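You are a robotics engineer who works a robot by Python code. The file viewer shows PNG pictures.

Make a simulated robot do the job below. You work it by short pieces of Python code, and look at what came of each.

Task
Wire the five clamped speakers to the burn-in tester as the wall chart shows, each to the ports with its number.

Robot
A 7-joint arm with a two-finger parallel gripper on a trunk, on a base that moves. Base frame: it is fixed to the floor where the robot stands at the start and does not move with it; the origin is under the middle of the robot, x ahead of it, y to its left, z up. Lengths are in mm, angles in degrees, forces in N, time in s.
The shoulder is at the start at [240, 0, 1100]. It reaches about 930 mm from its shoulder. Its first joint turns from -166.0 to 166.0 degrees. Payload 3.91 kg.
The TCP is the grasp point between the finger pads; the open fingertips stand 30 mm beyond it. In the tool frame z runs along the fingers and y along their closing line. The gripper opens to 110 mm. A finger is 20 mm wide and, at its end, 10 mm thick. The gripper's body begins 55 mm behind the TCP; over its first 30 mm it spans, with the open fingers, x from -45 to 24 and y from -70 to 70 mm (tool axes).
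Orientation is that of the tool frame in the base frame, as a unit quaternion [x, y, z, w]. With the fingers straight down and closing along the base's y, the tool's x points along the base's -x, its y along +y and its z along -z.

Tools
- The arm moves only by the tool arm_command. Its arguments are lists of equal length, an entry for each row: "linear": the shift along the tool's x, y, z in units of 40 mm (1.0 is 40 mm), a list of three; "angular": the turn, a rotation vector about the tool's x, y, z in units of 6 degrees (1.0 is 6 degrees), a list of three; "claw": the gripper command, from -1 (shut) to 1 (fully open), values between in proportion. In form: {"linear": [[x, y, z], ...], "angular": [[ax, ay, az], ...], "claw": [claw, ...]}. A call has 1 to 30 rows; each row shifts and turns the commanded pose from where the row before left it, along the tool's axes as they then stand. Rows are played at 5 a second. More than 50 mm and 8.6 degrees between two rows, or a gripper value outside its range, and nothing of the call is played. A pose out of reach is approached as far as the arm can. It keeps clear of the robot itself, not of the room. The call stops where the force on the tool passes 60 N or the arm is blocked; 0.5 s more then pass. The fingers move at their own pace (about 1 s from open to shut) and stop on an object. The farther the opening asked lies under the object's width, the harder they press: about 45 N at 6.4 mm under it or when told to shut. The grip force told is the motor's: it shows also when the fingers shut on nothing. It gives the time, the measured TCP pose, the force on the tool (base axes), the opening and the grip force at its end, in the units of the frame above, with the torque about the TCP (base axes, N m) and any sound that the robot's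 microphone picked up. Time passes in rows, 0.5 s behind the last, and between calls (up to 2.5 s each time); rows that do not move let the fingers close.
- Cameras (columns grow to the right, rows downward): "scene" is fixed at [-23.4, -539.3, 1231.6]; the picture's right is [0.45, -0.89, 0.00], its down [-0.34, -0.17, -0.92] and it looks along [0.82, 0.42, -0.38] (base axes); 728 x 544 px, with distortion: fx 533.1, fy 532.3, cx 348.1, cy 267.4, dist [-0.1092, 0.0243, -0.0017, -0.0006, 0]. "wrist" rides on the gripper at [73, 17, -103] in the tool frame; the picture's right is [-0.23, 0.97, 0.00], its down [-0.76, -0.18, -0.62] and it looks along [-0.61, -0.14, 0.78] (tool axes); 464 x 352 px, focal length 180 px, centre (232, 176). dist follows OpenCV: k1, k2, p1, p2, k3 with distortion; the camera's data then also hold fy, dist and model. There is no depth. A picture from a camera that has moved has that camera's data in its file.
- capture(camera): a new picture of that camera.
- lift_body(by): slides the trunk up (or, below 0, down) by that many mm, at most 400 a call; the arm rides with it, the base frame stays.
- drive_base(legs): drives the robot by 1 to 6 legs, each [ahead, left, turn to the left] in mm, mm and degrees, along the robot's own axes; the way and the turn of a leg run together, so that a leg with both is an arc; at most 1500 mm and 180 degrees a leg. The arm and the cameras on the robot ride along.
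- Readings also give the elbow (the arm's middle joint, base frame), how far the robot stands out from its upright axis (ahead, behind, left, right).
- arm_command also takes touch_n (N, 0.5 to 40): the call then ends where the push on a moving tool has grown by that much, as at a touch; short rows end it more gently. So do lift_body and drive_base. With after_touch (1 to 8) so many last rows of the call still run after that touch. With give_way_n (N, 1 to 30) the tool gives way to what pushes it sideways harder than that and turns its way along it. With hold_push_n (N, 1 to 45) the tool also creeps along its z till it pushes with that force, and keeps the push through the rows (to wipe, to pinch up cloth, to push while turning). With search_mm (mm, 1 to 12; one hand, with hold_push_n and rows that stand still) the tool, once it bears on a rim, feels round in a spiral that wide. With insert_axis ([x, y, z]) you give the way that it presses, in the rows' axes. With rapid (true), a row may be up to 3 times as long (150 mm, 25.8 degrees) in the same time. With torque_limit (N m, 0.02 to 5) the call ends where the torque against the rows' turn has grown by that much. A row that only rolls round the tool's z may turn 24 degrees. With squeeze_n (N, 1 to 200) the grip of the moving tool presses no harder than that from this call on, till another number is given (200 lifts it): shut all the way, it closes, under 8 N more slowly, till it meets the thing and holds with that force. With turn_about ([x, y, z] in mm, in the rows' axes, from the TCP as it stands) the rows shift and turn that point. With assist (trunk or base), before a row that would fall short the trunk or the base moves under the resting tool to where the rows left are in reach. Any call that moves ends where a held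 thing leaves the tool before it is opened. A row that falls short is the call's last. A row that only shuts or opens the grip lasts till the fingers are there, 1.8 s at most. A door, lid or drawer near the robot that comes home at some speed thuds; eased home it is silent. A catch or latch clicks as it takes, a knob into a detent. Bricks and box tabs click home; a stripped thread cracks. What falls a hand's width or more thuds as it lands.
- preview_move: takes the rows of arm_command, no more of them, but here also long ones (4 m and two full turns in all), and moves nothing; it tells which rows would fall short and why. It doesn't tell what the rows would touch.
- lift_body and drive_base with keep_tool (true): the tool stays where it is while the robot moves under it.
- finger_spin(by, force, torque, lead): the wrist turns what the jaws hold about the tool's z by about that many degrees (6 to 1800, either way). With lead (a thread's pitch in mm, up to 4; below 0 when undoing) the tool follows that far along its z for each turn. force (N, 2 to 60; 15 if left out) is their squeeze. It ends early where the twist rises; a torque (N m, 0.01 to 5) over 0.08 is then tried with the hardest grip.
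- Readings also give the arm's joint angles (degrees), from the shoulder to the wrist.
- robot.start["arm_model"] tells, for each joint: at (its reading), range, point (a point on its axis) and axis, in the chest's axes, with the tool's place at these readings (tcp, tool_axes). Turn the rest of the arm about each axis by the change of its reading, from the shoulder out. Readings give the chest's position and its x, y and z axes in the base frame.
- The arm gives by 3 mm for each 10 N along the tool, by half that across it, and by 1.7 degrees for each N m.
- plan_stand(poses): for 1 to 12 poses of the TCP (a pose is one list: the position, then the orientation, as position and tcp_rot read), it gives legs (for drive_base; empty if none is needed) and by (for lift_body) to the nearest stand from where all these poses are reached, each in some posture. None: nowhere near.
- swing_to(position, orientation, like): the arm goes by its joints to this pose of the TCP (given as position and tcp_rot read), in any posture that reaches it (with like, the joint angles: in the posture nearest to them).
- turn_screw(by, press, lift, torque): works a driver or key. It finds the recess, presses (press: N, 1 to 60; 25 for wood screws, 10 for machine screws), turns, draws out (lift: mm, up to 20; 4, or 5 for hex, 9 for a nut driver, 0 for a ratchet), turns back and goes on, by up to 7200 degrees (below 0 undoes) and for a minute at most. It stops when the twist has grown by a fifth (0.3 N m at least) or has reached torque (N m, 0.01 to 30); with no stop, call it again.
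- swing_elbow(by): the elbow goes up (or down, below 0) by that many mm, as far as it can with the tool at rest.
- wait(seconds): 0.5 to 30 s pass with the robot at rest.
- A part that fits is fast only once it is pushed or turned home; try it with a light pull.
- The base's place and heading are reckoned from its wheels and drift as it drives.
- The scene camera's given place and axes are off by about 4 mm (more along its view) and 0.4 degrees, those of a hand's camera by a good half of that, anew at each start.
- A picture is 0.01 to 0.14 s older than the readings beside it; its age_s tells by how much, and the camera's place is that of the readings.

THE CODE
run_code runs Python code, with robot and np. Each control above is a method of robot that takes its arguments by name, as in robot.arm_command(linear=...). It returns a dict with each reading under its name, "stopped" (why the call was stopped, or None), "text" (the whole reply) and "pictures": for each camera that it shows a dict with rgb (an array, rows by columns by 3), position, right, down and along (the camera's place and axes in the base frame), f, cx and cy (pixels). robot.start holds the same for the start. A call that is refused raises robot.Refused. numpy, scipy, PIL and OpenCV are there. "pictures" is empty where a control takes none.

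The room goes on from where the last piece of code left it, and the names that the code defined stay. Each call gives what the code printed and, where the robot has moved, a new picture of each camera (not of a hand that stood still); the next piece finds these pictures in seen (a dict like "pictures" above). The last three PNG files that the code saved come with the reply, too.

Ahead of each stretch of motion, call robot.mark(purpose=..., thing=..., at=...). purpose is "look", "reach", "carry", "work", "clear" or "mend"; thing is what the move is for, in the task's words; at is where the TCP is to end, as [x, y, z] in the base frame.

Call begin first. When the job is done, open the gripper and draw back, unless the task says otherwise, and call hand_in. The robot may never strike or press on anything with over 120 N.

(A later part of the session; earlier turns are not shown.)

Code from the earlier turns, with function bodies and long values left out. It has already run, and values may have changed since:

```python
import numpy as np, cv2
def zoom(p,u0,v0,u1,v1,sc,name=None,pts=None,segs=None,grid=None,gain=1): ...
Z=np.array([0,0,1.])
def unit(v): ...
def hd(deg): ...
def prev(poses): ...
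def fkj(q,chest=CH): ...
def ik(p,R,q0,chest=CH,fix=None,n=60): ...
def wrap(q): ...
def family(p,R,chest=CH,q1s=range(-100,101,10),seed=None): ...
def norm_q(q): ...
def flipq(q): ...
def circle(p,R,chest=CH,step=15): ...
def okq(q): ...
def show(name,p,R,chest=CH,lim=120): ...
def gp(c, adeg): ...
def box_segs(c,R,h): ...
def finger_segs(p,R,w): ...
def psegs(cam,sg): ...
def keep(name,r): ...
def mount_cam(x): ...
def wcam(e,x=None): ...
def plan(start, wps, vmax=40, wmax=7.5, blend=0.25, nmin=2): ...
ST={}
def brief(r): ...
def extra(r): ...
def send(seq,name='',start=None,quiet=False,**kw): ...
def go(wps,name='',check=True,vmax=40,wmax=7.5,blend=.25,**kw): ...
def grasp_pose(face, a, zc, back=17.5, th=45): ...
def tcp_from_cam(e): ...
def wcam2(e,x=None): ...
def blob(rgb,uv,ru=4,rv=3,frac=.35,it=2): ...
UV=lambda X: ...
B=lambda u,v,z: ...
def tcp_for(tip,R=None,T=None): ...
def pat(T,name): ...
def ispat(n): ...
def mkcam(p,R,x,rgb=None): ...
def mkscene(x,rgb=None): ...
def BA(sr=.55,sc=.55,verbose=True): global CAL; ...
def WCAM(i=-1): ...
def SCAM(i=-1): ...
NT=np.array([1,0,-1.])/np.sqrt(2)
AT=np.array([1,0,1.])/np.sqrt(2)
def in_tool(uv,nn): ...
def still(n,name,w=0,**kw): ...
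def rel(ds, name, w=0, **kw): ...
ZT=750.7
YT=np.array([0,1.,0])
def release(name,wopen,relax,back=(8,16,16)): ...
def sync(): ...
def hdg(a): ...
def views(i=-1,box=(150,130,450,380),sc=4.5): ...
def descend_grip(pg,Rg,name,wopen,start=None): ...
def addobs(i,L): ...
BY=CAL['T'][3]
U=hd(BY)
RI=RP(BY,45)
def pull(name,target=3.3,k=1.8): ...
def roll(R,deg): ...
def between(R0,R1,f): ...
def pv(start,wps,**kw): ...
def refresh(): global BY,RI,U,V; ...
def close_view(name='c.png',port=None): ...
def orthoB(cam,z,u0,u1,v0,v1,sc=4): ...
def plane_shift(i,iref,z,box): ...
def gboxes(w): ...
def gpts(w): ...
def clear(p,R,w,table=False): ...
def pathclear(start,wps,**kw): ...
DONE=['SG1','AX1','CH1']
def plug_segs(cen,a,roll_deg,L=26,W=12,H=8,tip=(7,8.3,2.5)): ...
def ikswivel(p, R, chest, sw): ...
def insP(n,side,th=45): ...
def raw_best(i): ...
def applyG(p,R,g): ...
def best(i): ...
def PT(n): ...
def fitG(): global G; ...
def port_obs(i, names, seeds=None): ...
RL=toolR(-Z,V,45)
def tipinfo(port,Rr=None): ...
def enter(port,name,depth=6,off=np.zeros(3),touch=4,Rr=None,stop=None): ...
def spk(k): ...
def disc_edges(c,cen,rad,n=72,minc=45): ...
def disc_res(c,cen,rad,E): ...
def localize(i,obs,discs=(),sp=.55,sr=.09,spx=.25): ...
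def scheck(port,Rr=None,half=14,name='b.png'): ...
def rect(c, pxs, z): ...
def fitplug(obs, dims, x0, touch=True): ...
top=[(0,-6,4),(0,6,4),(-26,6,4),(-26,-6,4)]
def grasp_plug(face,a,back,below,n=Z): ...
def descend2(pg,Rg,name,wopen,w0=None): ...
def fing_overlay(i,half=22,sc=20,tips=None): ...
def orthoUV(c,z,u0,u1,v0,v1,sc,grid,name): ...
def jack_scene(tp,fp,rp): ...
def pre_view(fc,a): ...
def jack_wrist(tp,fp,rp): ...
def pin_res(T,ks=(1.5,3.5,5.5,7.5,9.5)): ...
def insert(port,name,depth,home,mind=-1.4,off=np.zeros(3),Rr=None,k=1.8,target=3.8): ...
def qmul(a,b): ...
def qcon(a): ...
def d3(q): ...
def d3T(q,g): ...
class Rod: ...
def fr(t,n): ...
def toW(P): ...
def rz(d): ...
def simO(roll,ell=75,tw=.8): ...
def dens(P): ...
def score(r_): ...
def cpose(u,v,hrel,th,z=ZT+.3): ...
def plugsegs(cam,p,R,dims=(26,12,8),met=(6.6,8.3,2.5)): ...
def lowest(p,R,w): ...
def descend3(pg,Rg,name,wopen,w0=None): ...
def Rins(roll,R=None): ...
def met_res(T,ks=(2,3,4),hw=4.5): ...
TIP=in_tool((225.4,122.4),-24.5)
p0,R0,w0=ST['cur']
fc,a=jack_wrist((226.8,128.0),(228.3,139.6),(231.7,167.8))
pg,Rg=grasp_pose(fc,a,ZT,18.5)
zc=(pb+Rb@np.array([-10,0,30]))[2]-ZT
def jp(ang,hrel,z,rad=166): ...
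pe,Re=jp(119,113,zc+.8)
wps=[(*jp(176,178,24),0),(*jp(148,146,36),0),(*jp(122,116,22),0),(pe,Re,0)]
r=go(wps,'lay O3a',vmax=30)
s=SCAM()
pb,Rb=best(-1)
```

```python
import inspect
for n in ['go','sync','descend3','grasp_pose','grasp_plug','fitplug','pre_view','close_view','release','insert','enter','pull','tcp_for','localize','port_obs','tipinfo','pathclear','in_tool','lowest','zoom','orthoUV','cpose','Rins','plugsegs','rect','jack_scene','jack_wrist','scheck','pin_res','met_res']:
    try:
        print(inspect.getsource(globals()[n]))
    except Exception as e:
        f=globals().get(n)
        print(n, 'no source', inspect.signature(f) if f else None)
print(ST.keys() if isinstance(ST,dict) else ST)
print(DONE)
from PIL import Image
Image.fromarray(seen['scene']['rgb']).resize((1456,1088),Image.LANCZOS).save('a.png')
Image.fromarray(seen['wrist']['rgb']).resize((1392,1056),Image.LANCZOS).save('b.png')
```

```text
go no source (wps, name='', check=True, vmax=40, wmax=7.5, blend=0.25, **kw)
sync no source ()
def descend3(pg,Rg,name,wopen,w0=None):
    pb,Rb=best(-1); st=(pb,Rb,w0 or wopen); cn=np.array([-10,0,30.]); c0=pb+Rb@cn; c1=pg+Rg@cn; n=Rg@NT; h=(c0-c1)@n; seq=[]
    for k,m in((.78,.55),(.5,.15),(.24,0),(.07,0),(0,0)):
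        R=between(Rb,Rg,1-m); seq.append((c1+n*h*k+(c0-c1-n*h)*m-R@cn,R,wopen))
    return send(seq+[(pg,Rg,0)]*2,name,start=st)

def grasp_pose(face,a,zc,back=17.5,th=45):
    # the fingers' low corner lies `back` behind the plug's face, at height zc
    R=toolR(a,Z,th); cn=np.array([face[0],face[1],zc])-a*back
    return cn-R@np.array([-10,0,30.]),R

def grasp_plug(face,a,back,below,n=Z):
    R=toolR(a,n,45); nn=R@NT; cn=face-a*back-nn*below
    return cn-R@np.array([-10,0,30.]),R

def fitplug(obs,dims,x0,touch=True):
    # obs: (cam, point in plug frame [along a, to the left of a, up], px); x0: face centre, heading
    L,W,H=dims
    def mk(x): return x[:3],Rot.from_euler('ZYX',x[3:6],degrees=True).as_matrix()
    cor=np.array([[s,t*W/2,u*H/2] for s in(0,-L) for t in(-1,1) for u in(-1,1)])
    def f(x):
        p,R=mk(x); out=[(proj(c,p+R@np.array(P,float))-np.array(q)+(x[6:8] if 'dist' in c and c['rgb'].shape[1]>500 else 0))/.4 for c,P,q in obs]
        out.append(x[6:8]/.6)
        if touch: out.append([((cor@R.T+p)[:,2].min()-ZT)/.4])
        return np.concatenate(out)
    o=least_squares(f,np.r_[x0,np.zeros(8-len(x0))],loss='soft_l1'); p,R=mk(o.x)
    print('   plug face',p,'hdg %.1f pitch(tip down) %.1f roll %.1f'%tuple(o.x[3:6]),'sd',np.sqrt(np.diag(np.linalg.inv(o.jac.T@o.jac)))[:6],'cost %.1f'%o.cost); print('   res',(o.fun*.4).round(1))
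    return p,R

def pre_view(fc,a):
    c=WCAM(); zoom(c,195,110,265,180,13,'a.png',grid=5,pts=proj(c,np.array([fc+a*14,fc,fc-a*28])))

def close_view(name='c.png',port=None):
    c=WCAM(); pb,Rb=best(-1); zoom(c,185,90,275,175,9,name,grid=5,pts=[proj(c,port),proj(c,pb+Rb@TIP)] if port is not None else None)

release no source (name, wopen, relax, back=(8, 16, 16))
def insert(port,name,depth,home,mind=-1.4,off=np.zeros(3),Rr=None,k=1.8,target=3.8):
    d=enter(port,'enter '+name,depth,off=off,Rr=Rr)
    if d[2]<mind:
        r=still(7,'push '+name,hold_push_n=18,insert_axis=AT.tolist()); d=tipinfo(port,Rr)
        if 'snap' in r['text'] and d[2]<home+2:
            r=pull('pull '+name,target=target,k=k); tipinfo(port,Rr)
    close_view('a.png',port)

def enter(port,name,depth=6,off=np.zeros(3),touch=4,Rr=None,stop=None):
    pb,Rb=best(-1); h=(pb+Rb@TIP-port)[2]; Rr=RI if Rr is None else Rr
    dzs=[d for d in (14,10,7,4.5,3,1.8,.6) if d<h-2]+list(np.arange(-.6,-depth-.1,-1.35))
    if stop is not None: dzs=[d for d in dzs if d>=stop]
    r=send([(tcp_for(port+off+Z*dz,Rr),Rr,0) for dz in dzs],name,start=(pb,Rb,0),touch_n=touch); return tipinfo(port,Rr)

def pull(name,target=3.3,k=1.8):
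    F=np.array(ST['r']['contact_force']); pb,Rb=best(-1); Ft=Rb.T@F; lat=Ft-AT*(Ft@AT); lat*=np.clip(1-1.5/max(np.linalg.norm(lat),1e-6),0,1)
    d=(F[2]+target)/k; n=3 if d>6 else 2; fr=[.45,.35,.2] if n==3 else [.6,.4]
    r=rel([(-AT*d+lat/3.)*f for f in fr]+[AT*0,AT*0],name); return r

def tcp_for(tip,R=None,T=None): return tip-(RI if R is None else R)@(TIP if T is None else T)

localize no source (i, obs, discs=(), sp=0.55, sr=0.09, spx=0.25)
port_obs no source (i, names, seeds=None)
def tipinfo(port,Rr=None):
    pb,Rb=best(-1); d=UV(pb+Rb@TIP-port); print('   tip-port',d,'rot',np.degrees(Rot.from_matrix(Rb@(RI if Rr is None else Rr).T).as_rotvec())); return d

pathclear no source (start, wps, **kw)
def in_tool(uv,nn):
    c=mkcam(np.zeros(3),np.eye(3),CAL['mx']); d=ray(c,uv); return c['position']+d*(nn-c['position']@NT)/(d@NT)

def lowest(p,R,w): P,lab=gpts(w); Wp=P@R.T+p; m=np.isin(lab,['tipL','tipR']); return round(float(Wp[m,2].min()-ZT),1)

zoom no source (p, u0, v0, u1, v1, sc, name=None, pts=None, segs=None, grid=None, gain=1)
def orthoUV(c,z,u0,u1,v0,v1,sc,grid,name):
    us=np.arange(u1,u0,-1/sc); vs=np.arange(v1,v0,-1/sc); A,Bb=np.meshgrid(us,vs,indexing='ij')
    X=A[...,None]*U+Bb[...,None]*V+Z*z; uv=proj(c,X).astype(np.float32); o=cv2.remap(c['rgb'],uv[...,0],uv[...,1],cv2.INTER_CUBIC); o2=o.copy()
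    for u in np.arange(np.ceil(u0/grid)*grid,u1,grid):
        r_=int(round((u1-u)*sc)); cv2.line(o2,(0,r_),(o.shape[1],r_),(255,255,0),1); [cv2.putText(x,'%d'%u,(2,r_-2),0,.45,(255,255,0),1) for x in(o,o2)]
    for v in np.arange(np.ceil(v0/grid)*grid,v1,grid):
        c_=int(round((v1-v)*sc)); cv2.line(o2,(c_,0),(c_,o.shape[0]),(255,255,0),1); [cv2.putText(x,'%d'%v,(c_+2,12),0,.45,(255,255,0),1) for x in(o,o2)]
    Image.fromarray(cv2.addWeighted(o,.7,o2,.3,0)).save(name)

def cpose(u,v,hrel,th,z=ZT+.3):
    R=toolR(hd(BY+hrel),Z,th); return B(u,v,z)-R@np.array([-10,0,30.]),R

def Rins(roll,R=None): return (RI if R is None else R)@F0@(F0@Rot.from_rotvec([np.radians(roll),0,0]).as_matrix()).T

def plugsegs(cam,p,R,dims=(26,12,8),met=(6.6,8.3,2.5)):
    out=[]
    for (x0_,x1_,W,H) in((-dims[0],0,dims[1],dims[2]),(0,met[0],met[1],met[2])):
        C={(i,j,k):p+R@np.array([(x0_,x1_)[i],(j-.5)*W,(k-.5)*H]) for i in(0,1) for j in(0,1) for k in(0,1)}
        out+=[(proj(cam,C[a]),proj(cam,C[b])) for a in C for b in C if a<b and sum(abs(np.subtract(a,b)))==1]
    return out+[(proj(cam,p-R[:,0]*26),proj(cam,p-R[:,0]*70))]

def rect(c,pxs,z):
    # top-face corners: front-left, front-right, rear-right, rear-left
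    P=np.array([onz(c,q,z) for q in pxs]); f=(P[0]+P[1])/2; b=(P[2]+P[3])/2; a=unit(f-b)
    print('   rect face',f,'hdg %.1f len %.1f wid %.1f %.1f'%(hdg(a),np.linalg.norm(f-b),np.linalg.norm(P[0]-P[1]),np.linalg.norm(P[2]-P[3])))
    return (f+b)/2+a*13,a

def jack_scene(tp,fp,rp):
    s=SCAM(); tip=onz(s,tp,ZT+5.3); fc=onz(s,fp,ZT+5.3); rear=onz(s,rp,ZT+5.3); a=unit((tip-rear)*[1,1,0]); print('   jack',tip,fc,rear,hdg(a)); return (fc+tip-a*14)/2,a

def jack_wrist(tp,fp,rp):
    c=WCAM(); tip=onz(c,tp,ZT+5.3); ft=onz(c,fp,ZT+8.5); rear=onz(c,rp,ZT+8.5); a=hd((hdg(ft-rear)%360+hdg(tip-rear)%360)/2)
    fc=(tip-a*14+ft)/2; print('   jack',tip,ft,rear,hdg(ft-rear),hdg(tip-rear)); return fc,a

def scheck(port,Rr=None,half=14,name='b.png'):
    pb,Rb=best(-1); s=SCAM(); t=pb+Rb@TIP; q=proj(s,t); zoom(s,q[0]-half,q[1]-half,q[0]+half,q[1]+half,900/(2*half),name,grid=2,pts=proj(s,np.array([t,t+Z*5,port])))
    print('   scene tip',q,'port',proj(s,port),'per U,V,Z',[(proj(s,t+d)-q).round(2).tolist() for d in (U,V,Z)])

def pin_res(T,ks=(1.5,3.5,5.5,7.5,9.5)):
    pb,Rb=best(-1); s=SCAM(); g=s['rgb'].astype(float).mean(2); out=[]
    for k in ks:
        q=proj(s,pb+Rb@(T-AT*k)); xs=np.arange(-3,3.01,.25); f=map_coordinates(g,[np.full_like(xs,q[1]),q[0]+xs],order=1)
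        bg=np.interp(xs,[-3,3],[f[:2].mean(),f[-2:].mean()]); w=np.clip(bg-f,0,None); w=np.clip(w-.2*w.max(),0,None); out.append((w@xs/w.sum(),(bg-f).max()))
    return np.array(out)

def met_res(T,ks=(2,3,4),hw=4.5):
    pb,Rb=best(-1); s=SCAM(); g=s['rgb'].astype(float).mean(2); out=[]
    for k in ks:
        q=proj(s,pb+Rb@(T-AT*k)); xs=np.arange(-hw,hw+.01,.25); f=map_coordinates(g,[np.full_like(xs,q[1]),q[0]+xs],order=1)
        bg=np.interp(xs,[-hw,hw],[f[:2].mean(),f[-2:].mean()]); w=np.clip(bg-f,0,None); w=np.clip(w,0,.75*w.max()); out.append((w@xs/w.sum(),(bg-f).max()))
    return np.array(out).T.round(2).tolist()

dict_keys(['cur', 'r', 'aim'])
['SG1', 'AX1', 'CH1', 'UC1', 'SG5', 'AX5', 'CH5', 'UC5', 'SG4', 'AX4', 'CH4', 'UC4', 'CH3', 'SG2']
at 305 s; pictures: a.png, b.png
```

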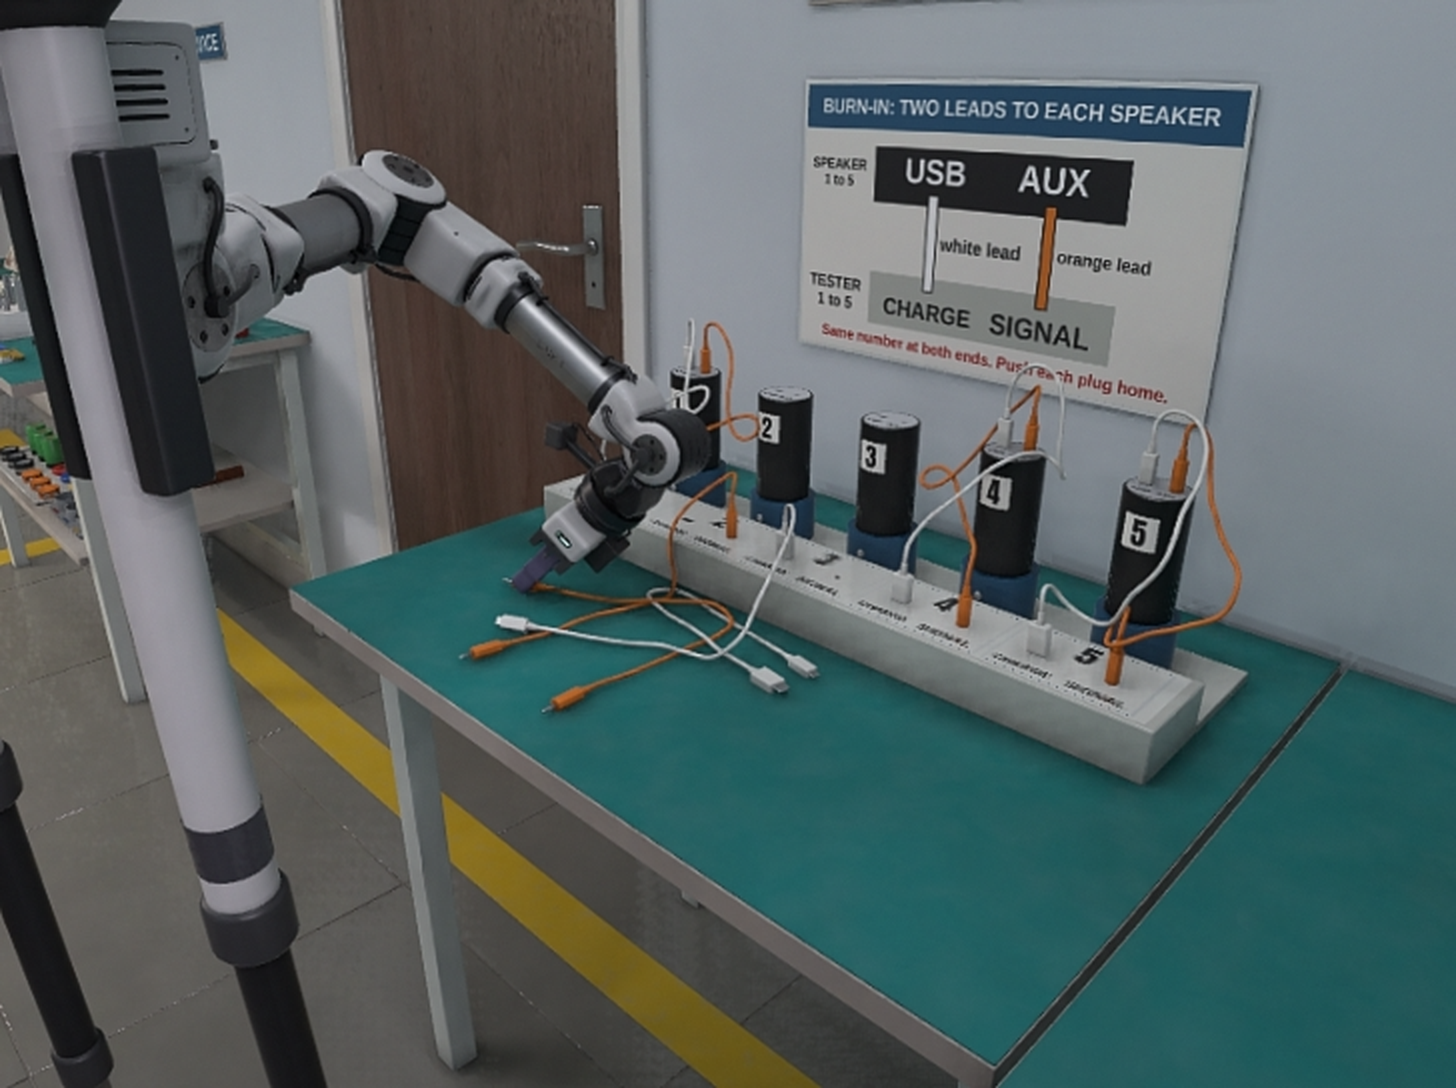

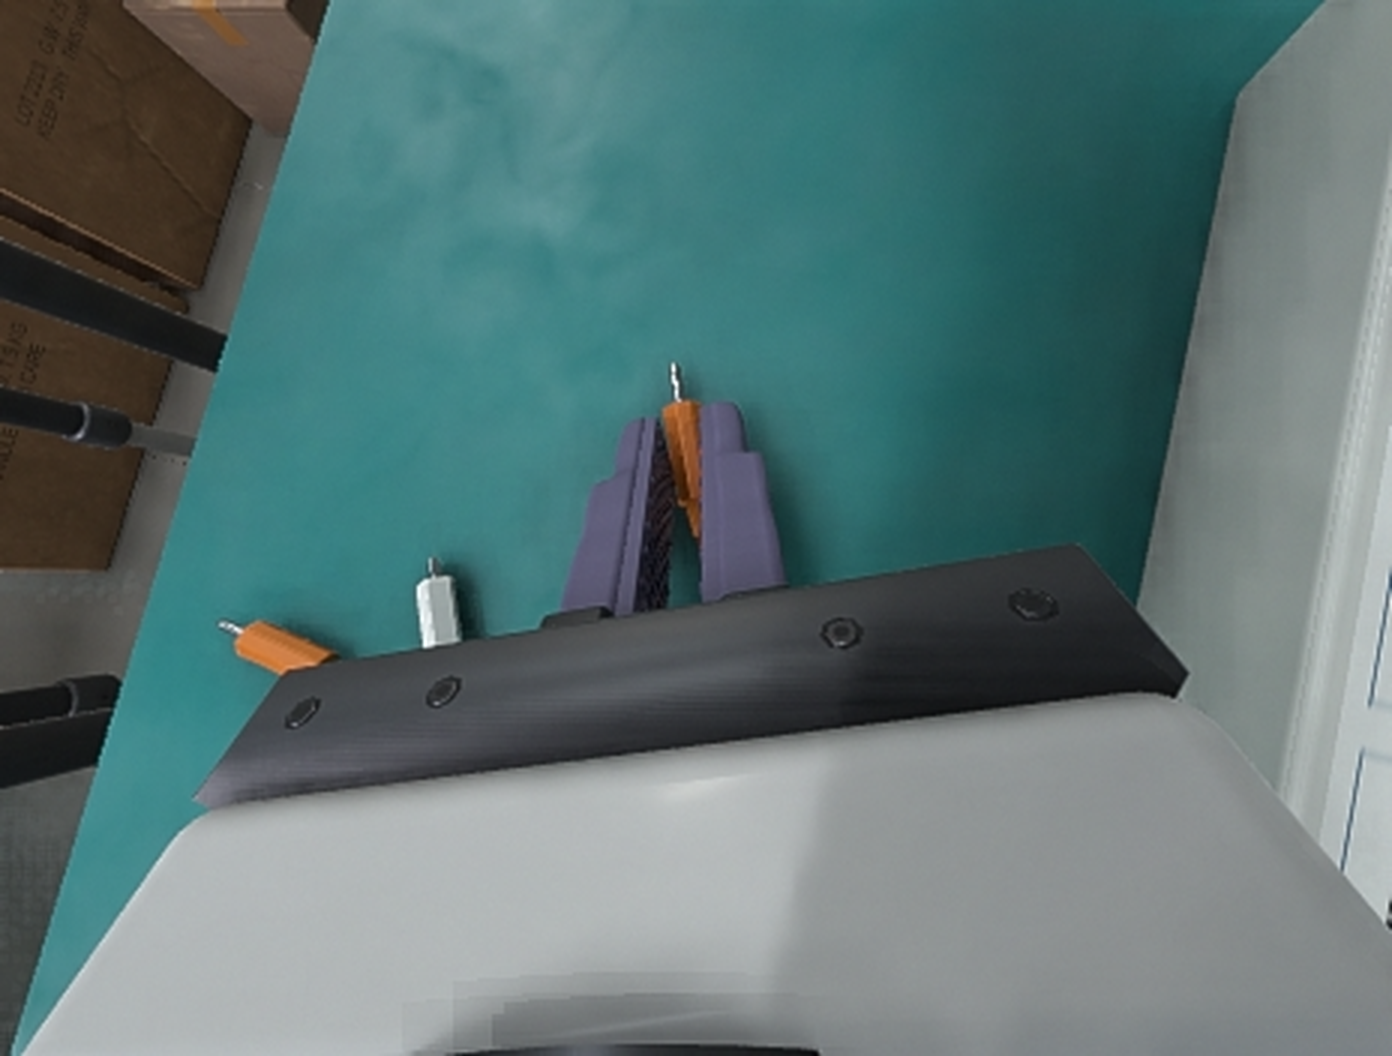

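```python
c=WCAM(); s=SCAM()
zoom(c,125,178,170,223,20,'a.png',grid=5)
zoom(s,240,298,280,325,24,'b.png',grid=2)
print(top)
print(RI,RL,AT,NT,YT,TIP)
print(ST['cur'])
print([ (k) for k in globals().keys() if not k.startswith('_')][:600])
```

```text
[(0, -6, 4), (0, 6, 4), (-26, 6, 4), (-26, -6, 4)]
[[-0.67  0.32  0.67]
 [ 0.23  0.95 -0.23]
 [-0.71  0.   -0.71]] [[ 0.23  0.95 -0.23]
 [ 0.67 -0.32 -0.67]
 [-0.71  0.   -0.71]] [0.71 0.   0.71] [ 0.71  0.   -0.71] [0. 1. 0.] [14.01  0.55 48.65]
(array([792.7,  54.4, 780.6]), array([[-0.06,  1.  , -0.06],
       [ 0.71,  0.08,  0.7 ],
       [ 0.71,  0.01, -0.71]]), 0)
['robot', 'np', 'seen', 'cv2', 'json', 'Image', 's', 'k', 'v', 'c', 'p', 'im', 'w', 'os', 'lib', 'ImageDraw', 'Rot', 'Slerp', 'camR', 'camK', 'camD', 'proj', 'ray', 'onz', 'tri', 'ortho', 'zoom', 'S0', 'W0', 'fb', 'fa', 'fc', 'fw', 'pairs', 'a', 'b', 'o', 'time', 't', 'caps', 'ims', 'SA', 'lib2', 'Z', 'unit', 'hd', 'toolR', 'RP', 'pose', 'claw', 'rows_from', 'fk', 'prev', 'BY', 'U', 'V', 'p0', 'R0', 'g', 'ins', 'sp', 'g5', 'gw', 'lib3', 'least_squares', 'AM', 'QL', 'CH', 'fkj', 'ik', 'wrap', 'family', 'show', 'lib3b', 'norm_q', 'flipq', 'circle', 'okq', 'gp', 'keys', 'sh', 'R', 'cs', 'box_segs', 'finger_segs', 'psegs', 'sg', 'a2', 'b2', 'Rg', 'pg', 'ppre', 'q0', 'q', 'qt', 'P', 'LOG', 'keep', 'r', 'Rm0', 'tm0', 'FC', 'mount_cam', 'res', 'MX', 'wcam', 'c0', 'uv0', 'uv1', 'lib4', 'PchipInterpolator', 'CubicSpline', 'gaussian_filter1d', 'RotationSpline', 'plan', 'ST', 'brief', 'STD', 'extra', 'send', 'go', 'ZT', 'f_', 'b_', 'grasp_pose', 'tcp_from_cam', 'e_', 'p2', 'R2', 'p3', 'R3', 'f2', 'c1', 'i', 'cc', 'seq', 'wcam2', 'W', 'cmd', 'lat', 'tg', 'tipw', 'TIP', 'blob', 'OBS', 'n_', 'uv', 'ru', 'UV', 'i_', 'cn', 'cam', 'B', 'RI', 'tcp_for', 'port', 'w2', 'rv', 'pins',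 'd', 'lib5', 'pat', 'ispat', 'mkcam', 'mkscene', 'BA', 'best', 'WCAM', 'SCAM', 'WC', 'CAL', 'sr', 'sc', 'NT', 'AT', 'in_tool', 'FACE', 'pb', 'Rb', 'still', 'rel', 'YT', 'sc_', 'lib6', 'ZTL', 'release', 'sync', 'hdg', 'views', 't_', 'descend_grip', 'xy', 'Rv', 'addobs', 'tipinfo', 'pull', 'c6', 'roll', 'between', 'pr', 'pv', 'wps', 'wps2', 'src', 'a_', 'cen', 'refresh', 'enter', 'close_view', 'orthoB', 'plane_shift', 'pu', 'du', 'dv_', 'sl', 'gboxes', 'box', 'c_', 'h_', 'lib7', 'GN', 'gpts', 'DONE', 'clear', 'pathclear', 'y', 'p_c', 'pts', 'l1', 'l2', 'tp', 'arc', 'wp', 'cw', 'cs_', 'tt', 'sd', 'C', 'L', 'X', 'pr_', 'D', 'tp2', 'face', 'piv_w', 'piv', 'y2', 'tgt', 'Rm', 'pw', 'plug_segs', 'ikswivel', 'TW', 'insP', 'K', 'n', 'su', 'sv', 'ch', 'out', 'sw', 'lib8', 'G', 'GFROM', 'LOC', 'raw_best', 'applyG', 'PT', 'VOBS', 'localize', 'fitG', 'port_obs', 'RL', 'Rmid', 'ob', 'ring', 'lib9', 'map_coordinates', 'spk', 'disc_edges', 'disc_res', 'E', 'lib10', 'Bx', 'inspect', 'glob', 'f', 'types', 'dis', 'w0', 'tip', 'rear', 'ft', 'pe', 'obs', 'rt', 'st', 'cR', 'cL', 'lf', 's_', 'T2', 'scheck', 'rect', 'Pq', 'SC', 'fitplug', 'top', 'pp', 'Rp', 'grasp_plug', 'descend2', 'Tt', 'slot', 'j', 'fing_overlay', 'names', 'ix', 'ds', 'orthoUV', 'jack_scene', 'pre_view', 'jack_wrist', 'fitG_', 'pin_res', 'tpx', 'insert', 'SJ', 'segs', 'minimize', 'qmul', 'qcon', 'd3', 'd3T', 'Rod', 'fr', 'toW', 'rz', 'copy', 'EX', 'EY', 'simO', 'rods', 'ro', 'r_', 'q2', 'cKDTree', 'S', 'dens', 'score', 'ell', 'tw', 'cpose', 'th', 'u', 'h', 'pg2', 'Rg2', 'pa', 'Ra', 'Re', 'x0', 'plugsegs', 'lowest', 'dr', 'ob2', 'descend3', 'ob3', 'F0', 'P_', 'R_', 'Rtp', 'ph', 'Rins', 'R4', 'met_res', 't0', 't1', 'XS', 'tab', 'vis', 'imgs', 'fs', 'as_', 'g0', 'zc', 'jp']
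at 305 s; pictures: a.png, b.png
```

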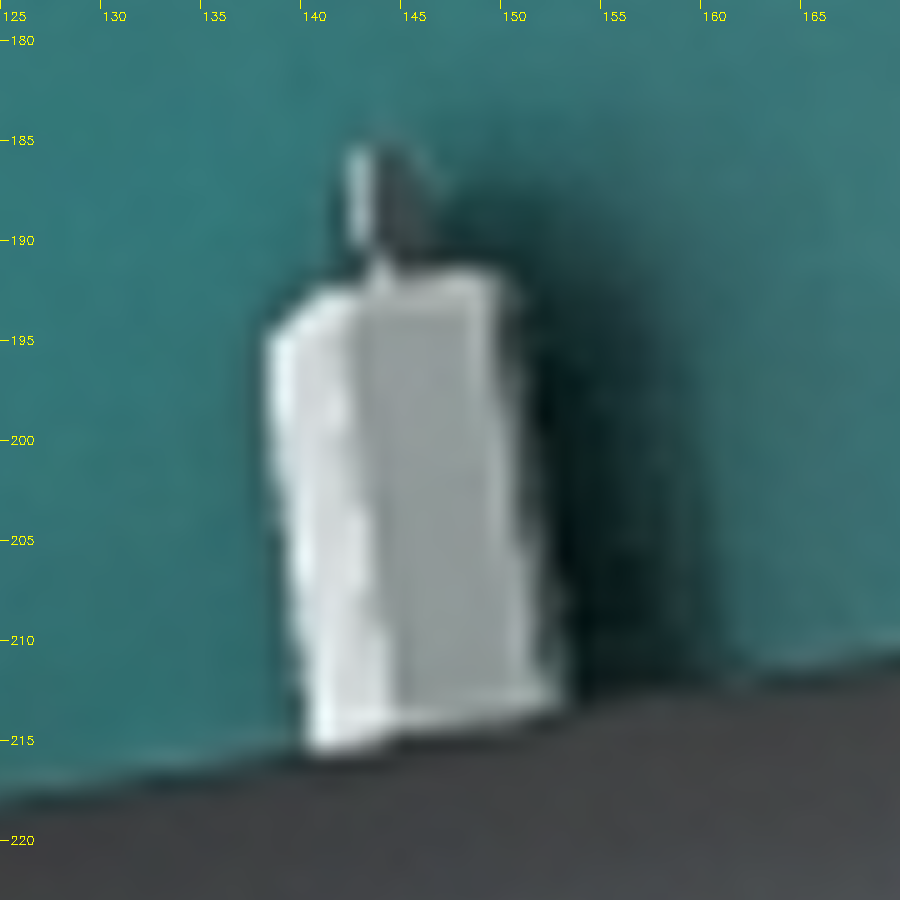

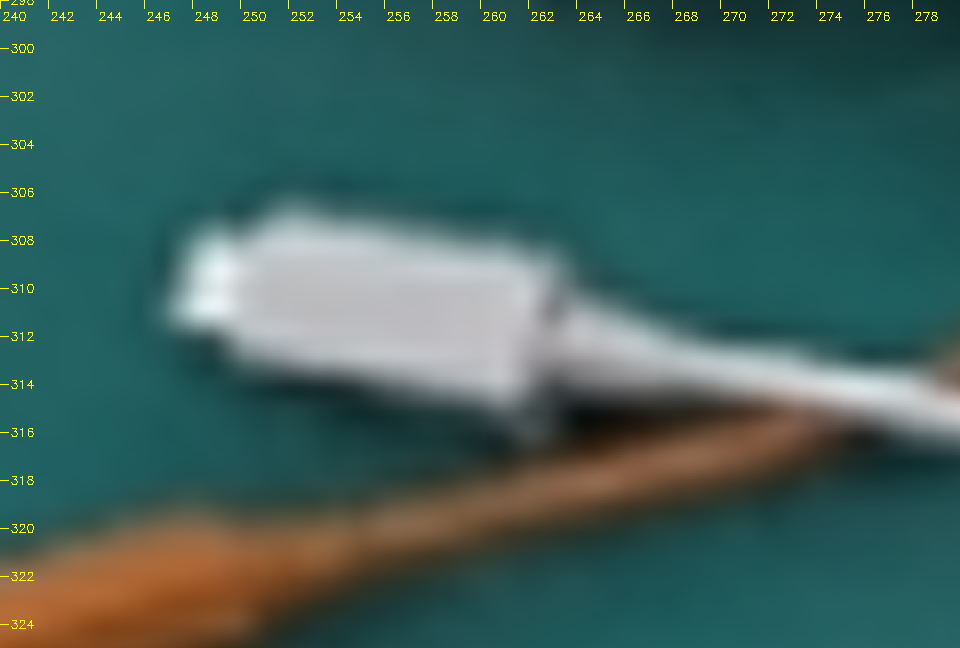

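```python
obs=[(c,(0,6,4),(138.3,194.8)),(c,(0,-6,4),(142.6,192.6)),(c,(0,-6,-4),(150.0,191.4)),(c,(6.6,0,0),(144.3,185.6)),
(s,(0,-6,4),(251,307)),(s,(0,6,4),(249.3,312.8)),(s,(-26,6,4),(261.3,315.0)),(s,(-26,-6,4),(262.7,308.8))]
x0=np.r_[B(664,272,ZT+7),BY+110,0,-45]
pp,Rp=fitplug(obs,(26,12,8),x0,touch=False)
print(UV(pp))
pp2,Rp2=fitplug(obs,(26,12,8),x0,touch=True)
zoom(c,125,178,170,223,20,'a.png',grid=5,segs=plugsegs(c,pp,Rp))
zoom(s,240,298,280,325,24,'b.png',grid=2,segs=plugsegs(s,pp,Rp))
orthoUV(s,ZT+3,560,900,-40,380,2.6,50,'c.png')
```

```text
plug face [709.65  39.79 755.98] hdg 96.9 pitch(tip down) 1.2 roll -40.3 sd [0.77 0.22 1.08 1.71 1.9  3.46] cost 5.6
   res [ 0.2 -0.1 -0.6 -0.2  1.6  0.  -0.2  0.4  0.1  0.1 -0.2 -0.  -0.2 -0.3  0.3  0.2  0.  -0. ]
[659.45 265.17 755.98]
   plug face [710.64  39.71 757.49] hdg 96.6 pitch(tip down) 1.0 roll -41.1 sd [0.45 0.21 0.46 1.75 1.89 3.83] cost 6.5
   res [ 0.2 -0.2 -0.8 -0.1  1.5  0.  -0.3  0.3  0.1  0.  -0.1 -0.1 -0.2 -0.3  0.3  0.1 -0.1  0.5 -0.2]
at 305 s; pictures: a.png, b.png, c.png
```

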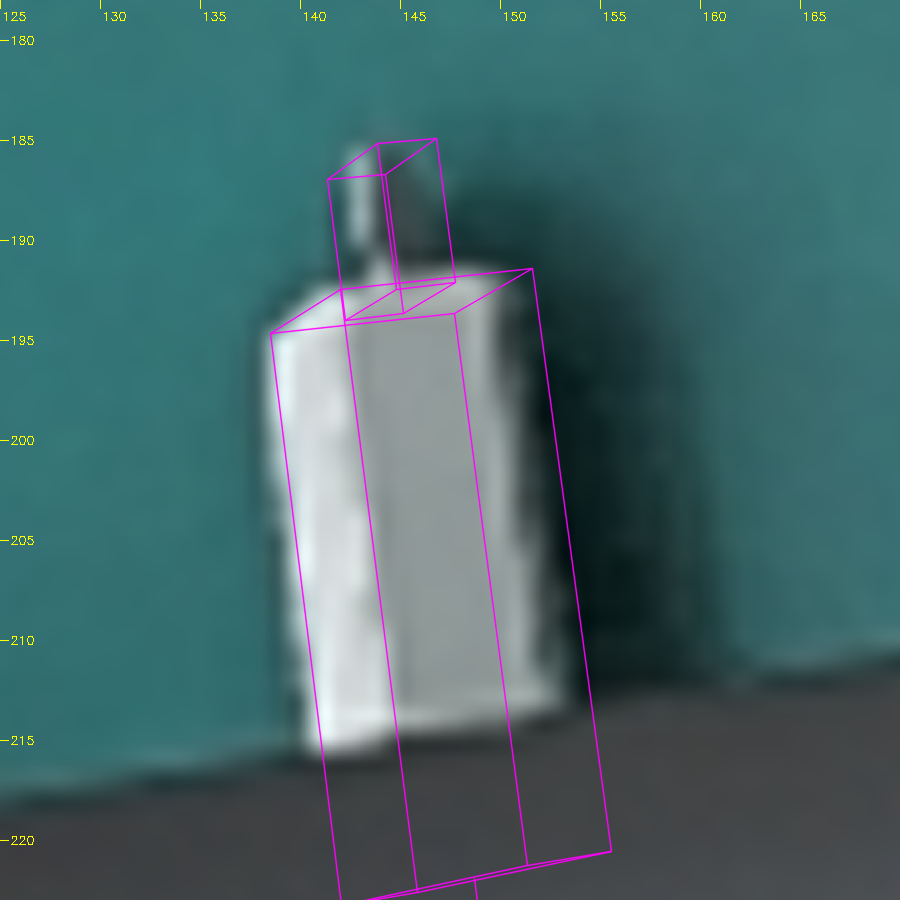

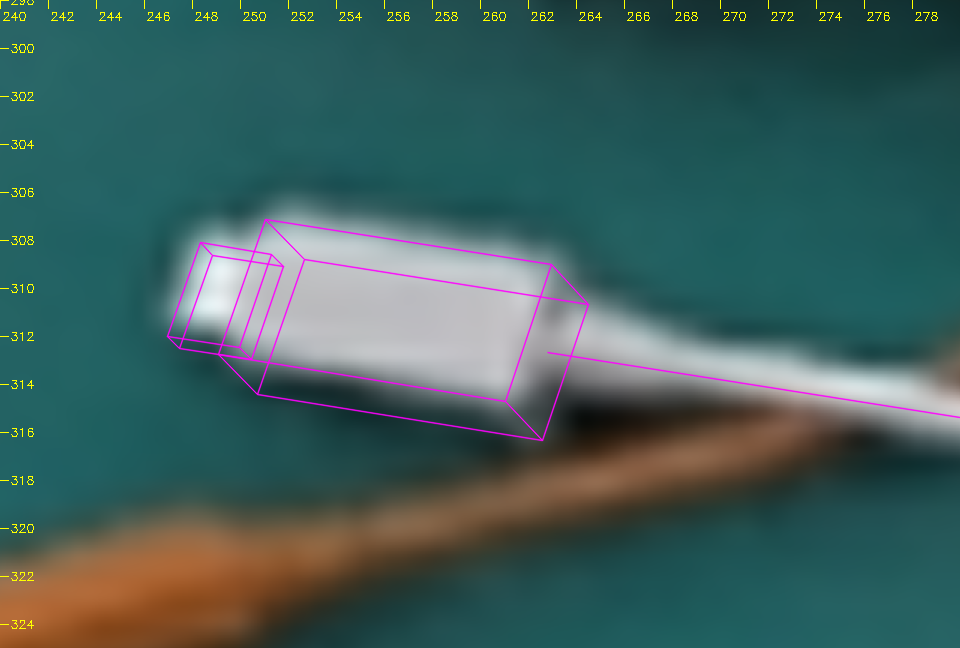

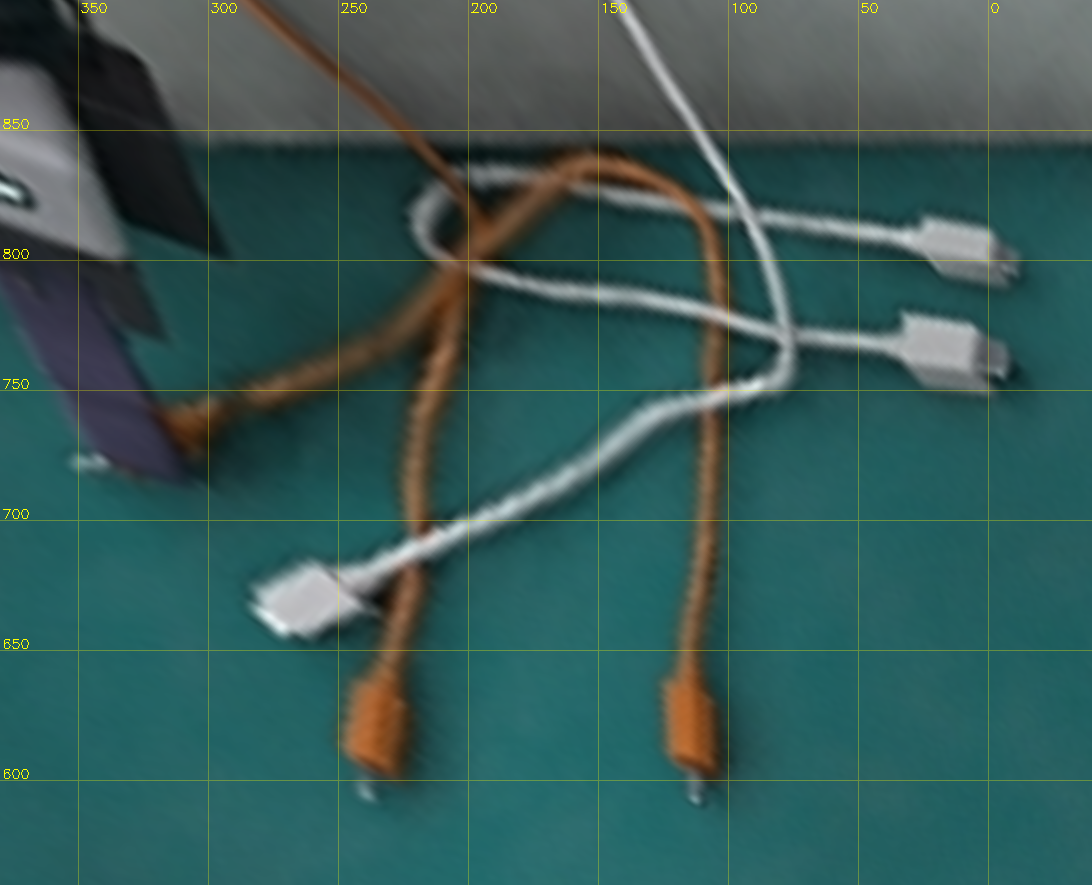

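```python
a=unit(Rp2[:,0]*[1,1,0]); left=np.cross(Z,a); ph=np.radians(12); n=Z*np.cos(ph)-left*np.sin(ph)
pg,Rg=grasp_plug(pp2,a,17.7,2.6,n); print(pg,lowest(pg,Rg,19),lowest(pg,Rg,8))
sync(); pb,Rb=best(-1)
wps=[(pb+Z*9,Rb,22),(pb+Z*24+(pg-pb)*[.2,.2,0],between(Rb,Rg,.2),22),(pg+n*22,Rg,21)]
print(pathclear((pb,Rb,22),wps))
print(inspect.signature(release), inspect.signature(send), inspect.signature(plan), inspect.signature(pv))
import dis
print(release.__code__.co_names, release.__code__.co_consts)
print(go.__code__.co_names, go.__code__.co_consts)
```

```text
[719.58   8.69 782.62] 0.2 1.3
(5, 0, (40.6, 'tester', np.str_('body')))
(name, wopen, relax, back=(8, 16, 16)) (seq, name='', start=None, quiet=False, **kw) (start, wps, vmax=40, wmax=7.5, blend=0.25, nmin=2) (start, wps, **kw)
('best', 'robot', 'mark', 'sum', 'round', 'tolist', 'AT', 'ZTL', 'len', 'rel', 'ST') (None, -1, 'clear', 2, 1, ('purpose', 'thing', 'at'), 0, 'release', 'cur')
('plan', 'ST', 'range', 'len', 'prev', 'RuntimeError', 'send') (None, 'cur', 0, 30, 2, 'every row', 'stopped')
at 305 s; pictures: none, as the robot has not moved
```

```python
robot.mark(purpose='clear',thing='orange lead 3',at=(pb+Z*9).round().tolist())
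r=send([(pb,Rb,22),(pb+Z*1.5,Rb,22),(pb+Z*6,Rb,22)],'let go',start=(pb,Rb,0))
robot.mark(purpose='reach',thing='white lead 3, small plug',at=pg.round().tolist())
r=go([(pb+Z*22+(pg-pb)*[.2,.2,0],between(Rb,Rg,.2),22),(pg+n*22,Rg,21)],'pre UC3')
c=WCAM(); s=SCAM()
zoom(c,195,110,265,180,13,'a.png',grid=5,segs=plugsegs(c,pp2,Rp2))
zoom(s,220,270,320,345,10,'b.png',grid=10,segs=plugsegs(s,pp2,Rp2))
```

```text
let go 3 rows t 306.1 p [791.3, 53.7, 784.7] F [-0.4, -0.2, -0.3] T [0.0, -0.02, 0.03] w 21.6 gf 0 q [-19, 98, 123, 114, -90, -101, -8] stop None | joints allow a turn about the tool's z of: [180.0, -160.0]
    err [-0.21  2.86 -1.84] [-0.02  0.17  0.3 ]
pre UC3 5 rows t 307.4 p [725.0, 9.8, 805.7] F [-0.7, -0.3, 0.5] T [0.02, 0.01, 0.0] w 21.6 gf 0 q [-14, 96, 119, 116, -104, -103, -10] stop None | joints allow a turn about the tool's z of: [180.0, -170.0]
    err [0.88 0.59 1.56] [ 0.11  0.05 -0.15]
at 307 s; pictures: scene, wrist, a.png, b.png
```

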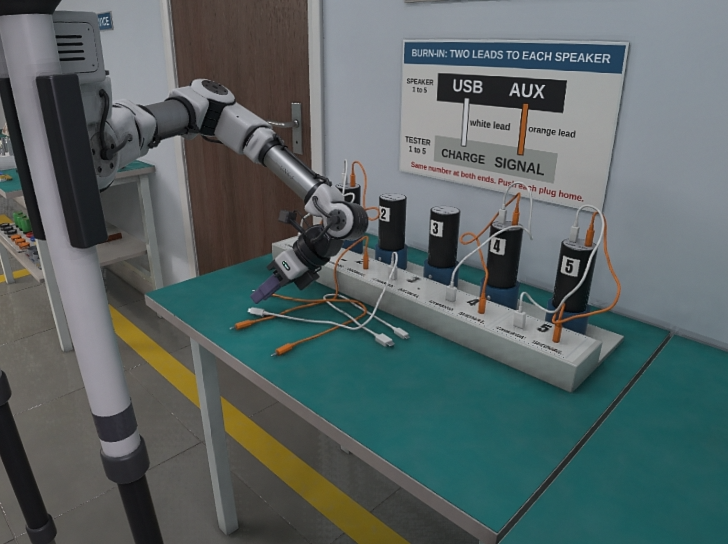

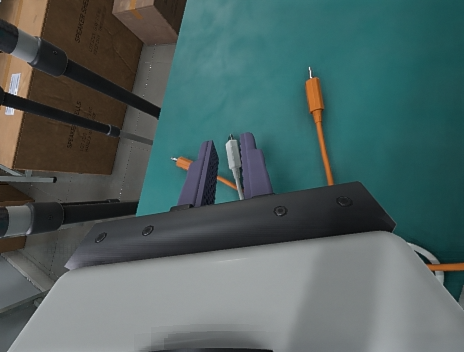

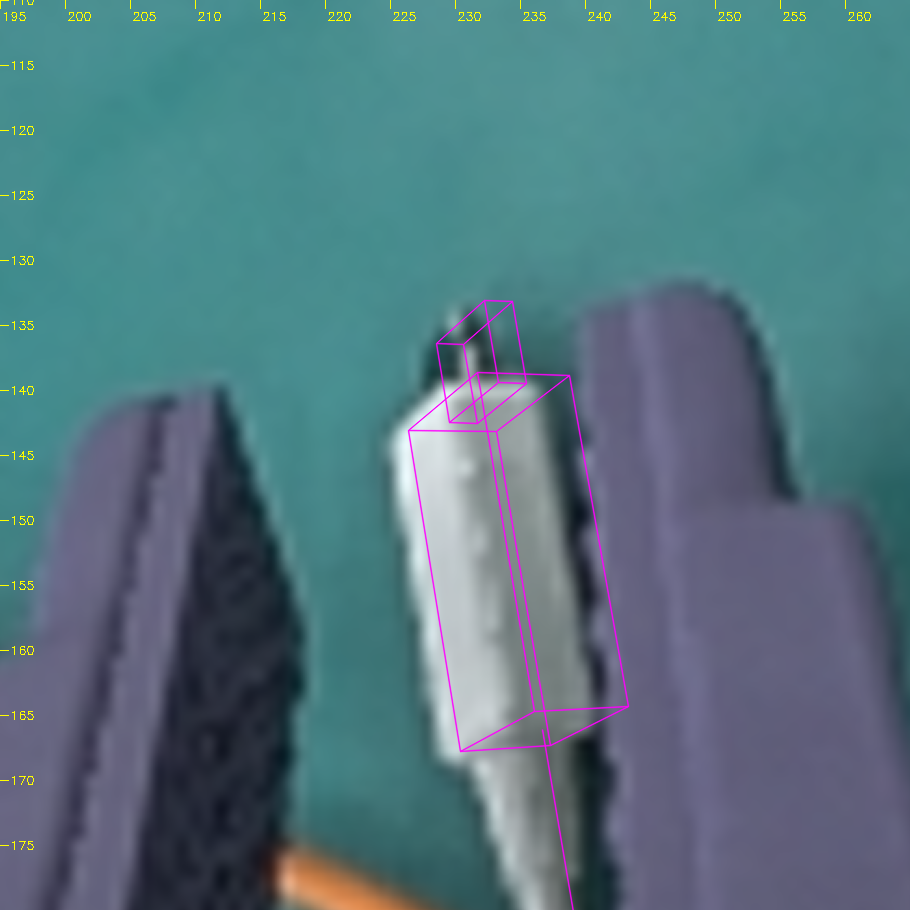

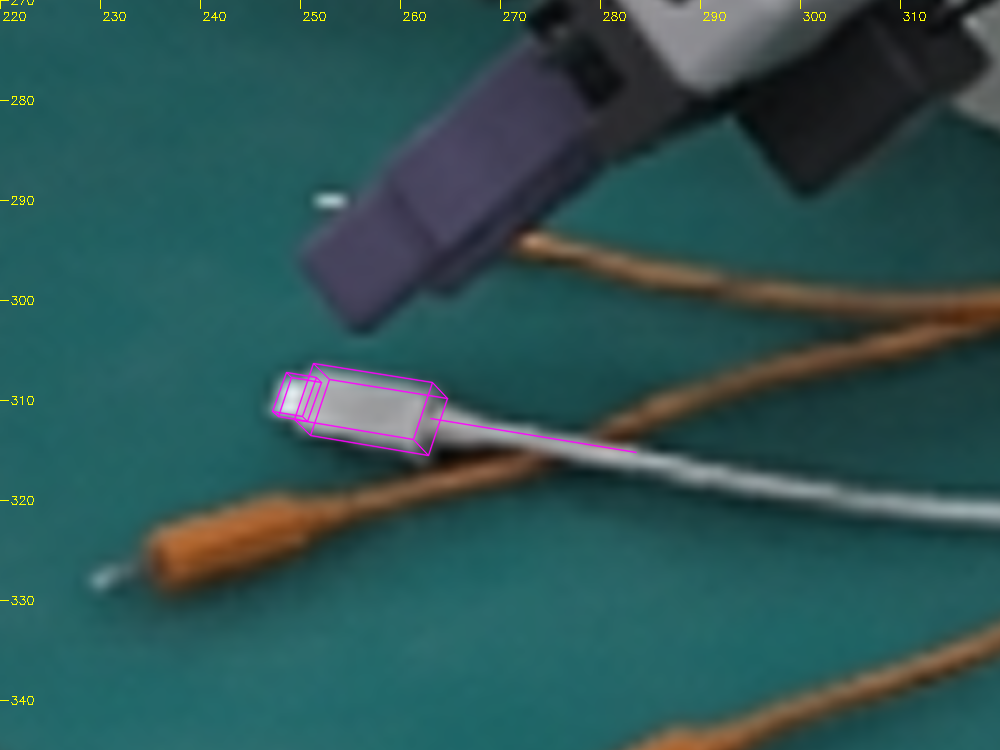

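```python
obs2=[(c,(0,6,4),(225.0,143.8)),(c,(0,-6,4),(230.2,139.3)),(c,(0,-6,-4),(237.0,139.4)),(c,(-26,6,4),(228.9,168.5)),(c,(-26,-6,-4),(241.3,165.3)),(c,(6.6,0,0),(230.2,135))]+obs[4:]
pp,Rp=fitplug(obs2,(26,12,8),np.r_[pp2,96.6,1,-41],touch=True)
a=unit(Rp[:,0]*[1,1,0]); left=np.cross(Z,a); n=Z*np.cos(ph)-left*np.sin(ph)
pg,Rg=grasp_plug(pp,a,17.7,2.6,n); print(pg,lowest(pg,Rg,19),lowest(pg,Rg,8))
zoom(c,195,110,265,180,13,'a.png',grid=5,segs=plugsegs(c,pp,Rp))
```

```text
plug face [709.2   39.23 757.73] hdg 95.8 pitch(tip down) 1.0 roll -44.0 sd [0.28 0.22 0.39 0.76 1.41 2.57] cost 2.1
   res [ 0.2 -0.1 -0.3  0.1  0.2  0.1 -0.  -0.1  0.  -0.2 -0.1  0.4  0.1 -0.1 -0.1 -0.1 -0.3 -0.2  0.2  0.2  0.1  0.3 -0. ]
[717.71   8.09 782.85] 0.4 1.6
at 307 s; pictures: a.png
```

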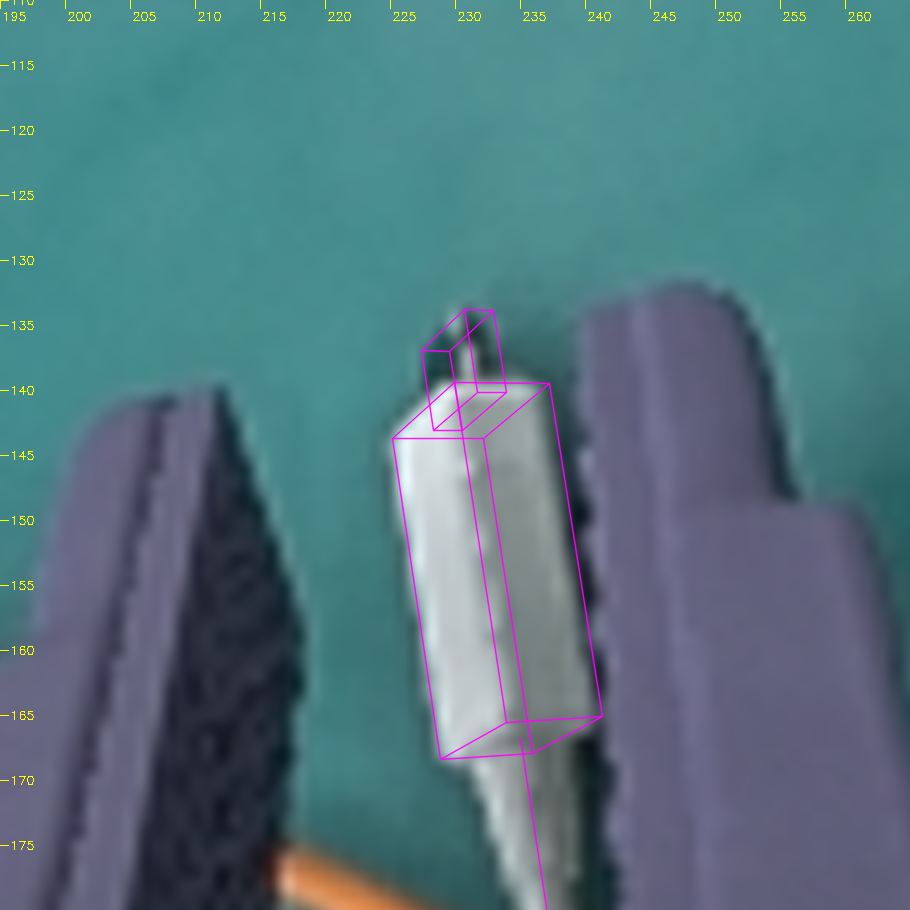

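```python
ph=np.radians(10.5); n=Z*np.cos(ph)-left*np.sin(ph)
pg,Rg=grasp_plug(pp,a,17.7,3.3,n); print(pg,lowest(pg,Rg,18),lowest(pg,Rg,8))
r=descend3(pg,Rg,'grip UC3',18,21.6)
close_view('a.png'); s=SCAM(); zoom(s,230,285,290,330,15,'b.png',grid=5)
```

```text
[716.93   8.01 782.3 ] 0.3 1.2
grip UC3 7 rows t 309.5 p [719.2, 9.6, 783.3] F [-0.6, -0.4, 0.5] T [0.02, 0.04, 0.02] w 7.6 gf 45 q [-13, 94, 122, 116, -101, -101, -11] stop None | mean force: [0.1, -0.29, -0.06] | joints allow a turn about the tool's z of: [180.0, -170.0]
    err [2.27 1.59 1.  ] [-0.19  0.07  0.14]
at 310 s; pictures: scene, wrist, a.png, b.png
```

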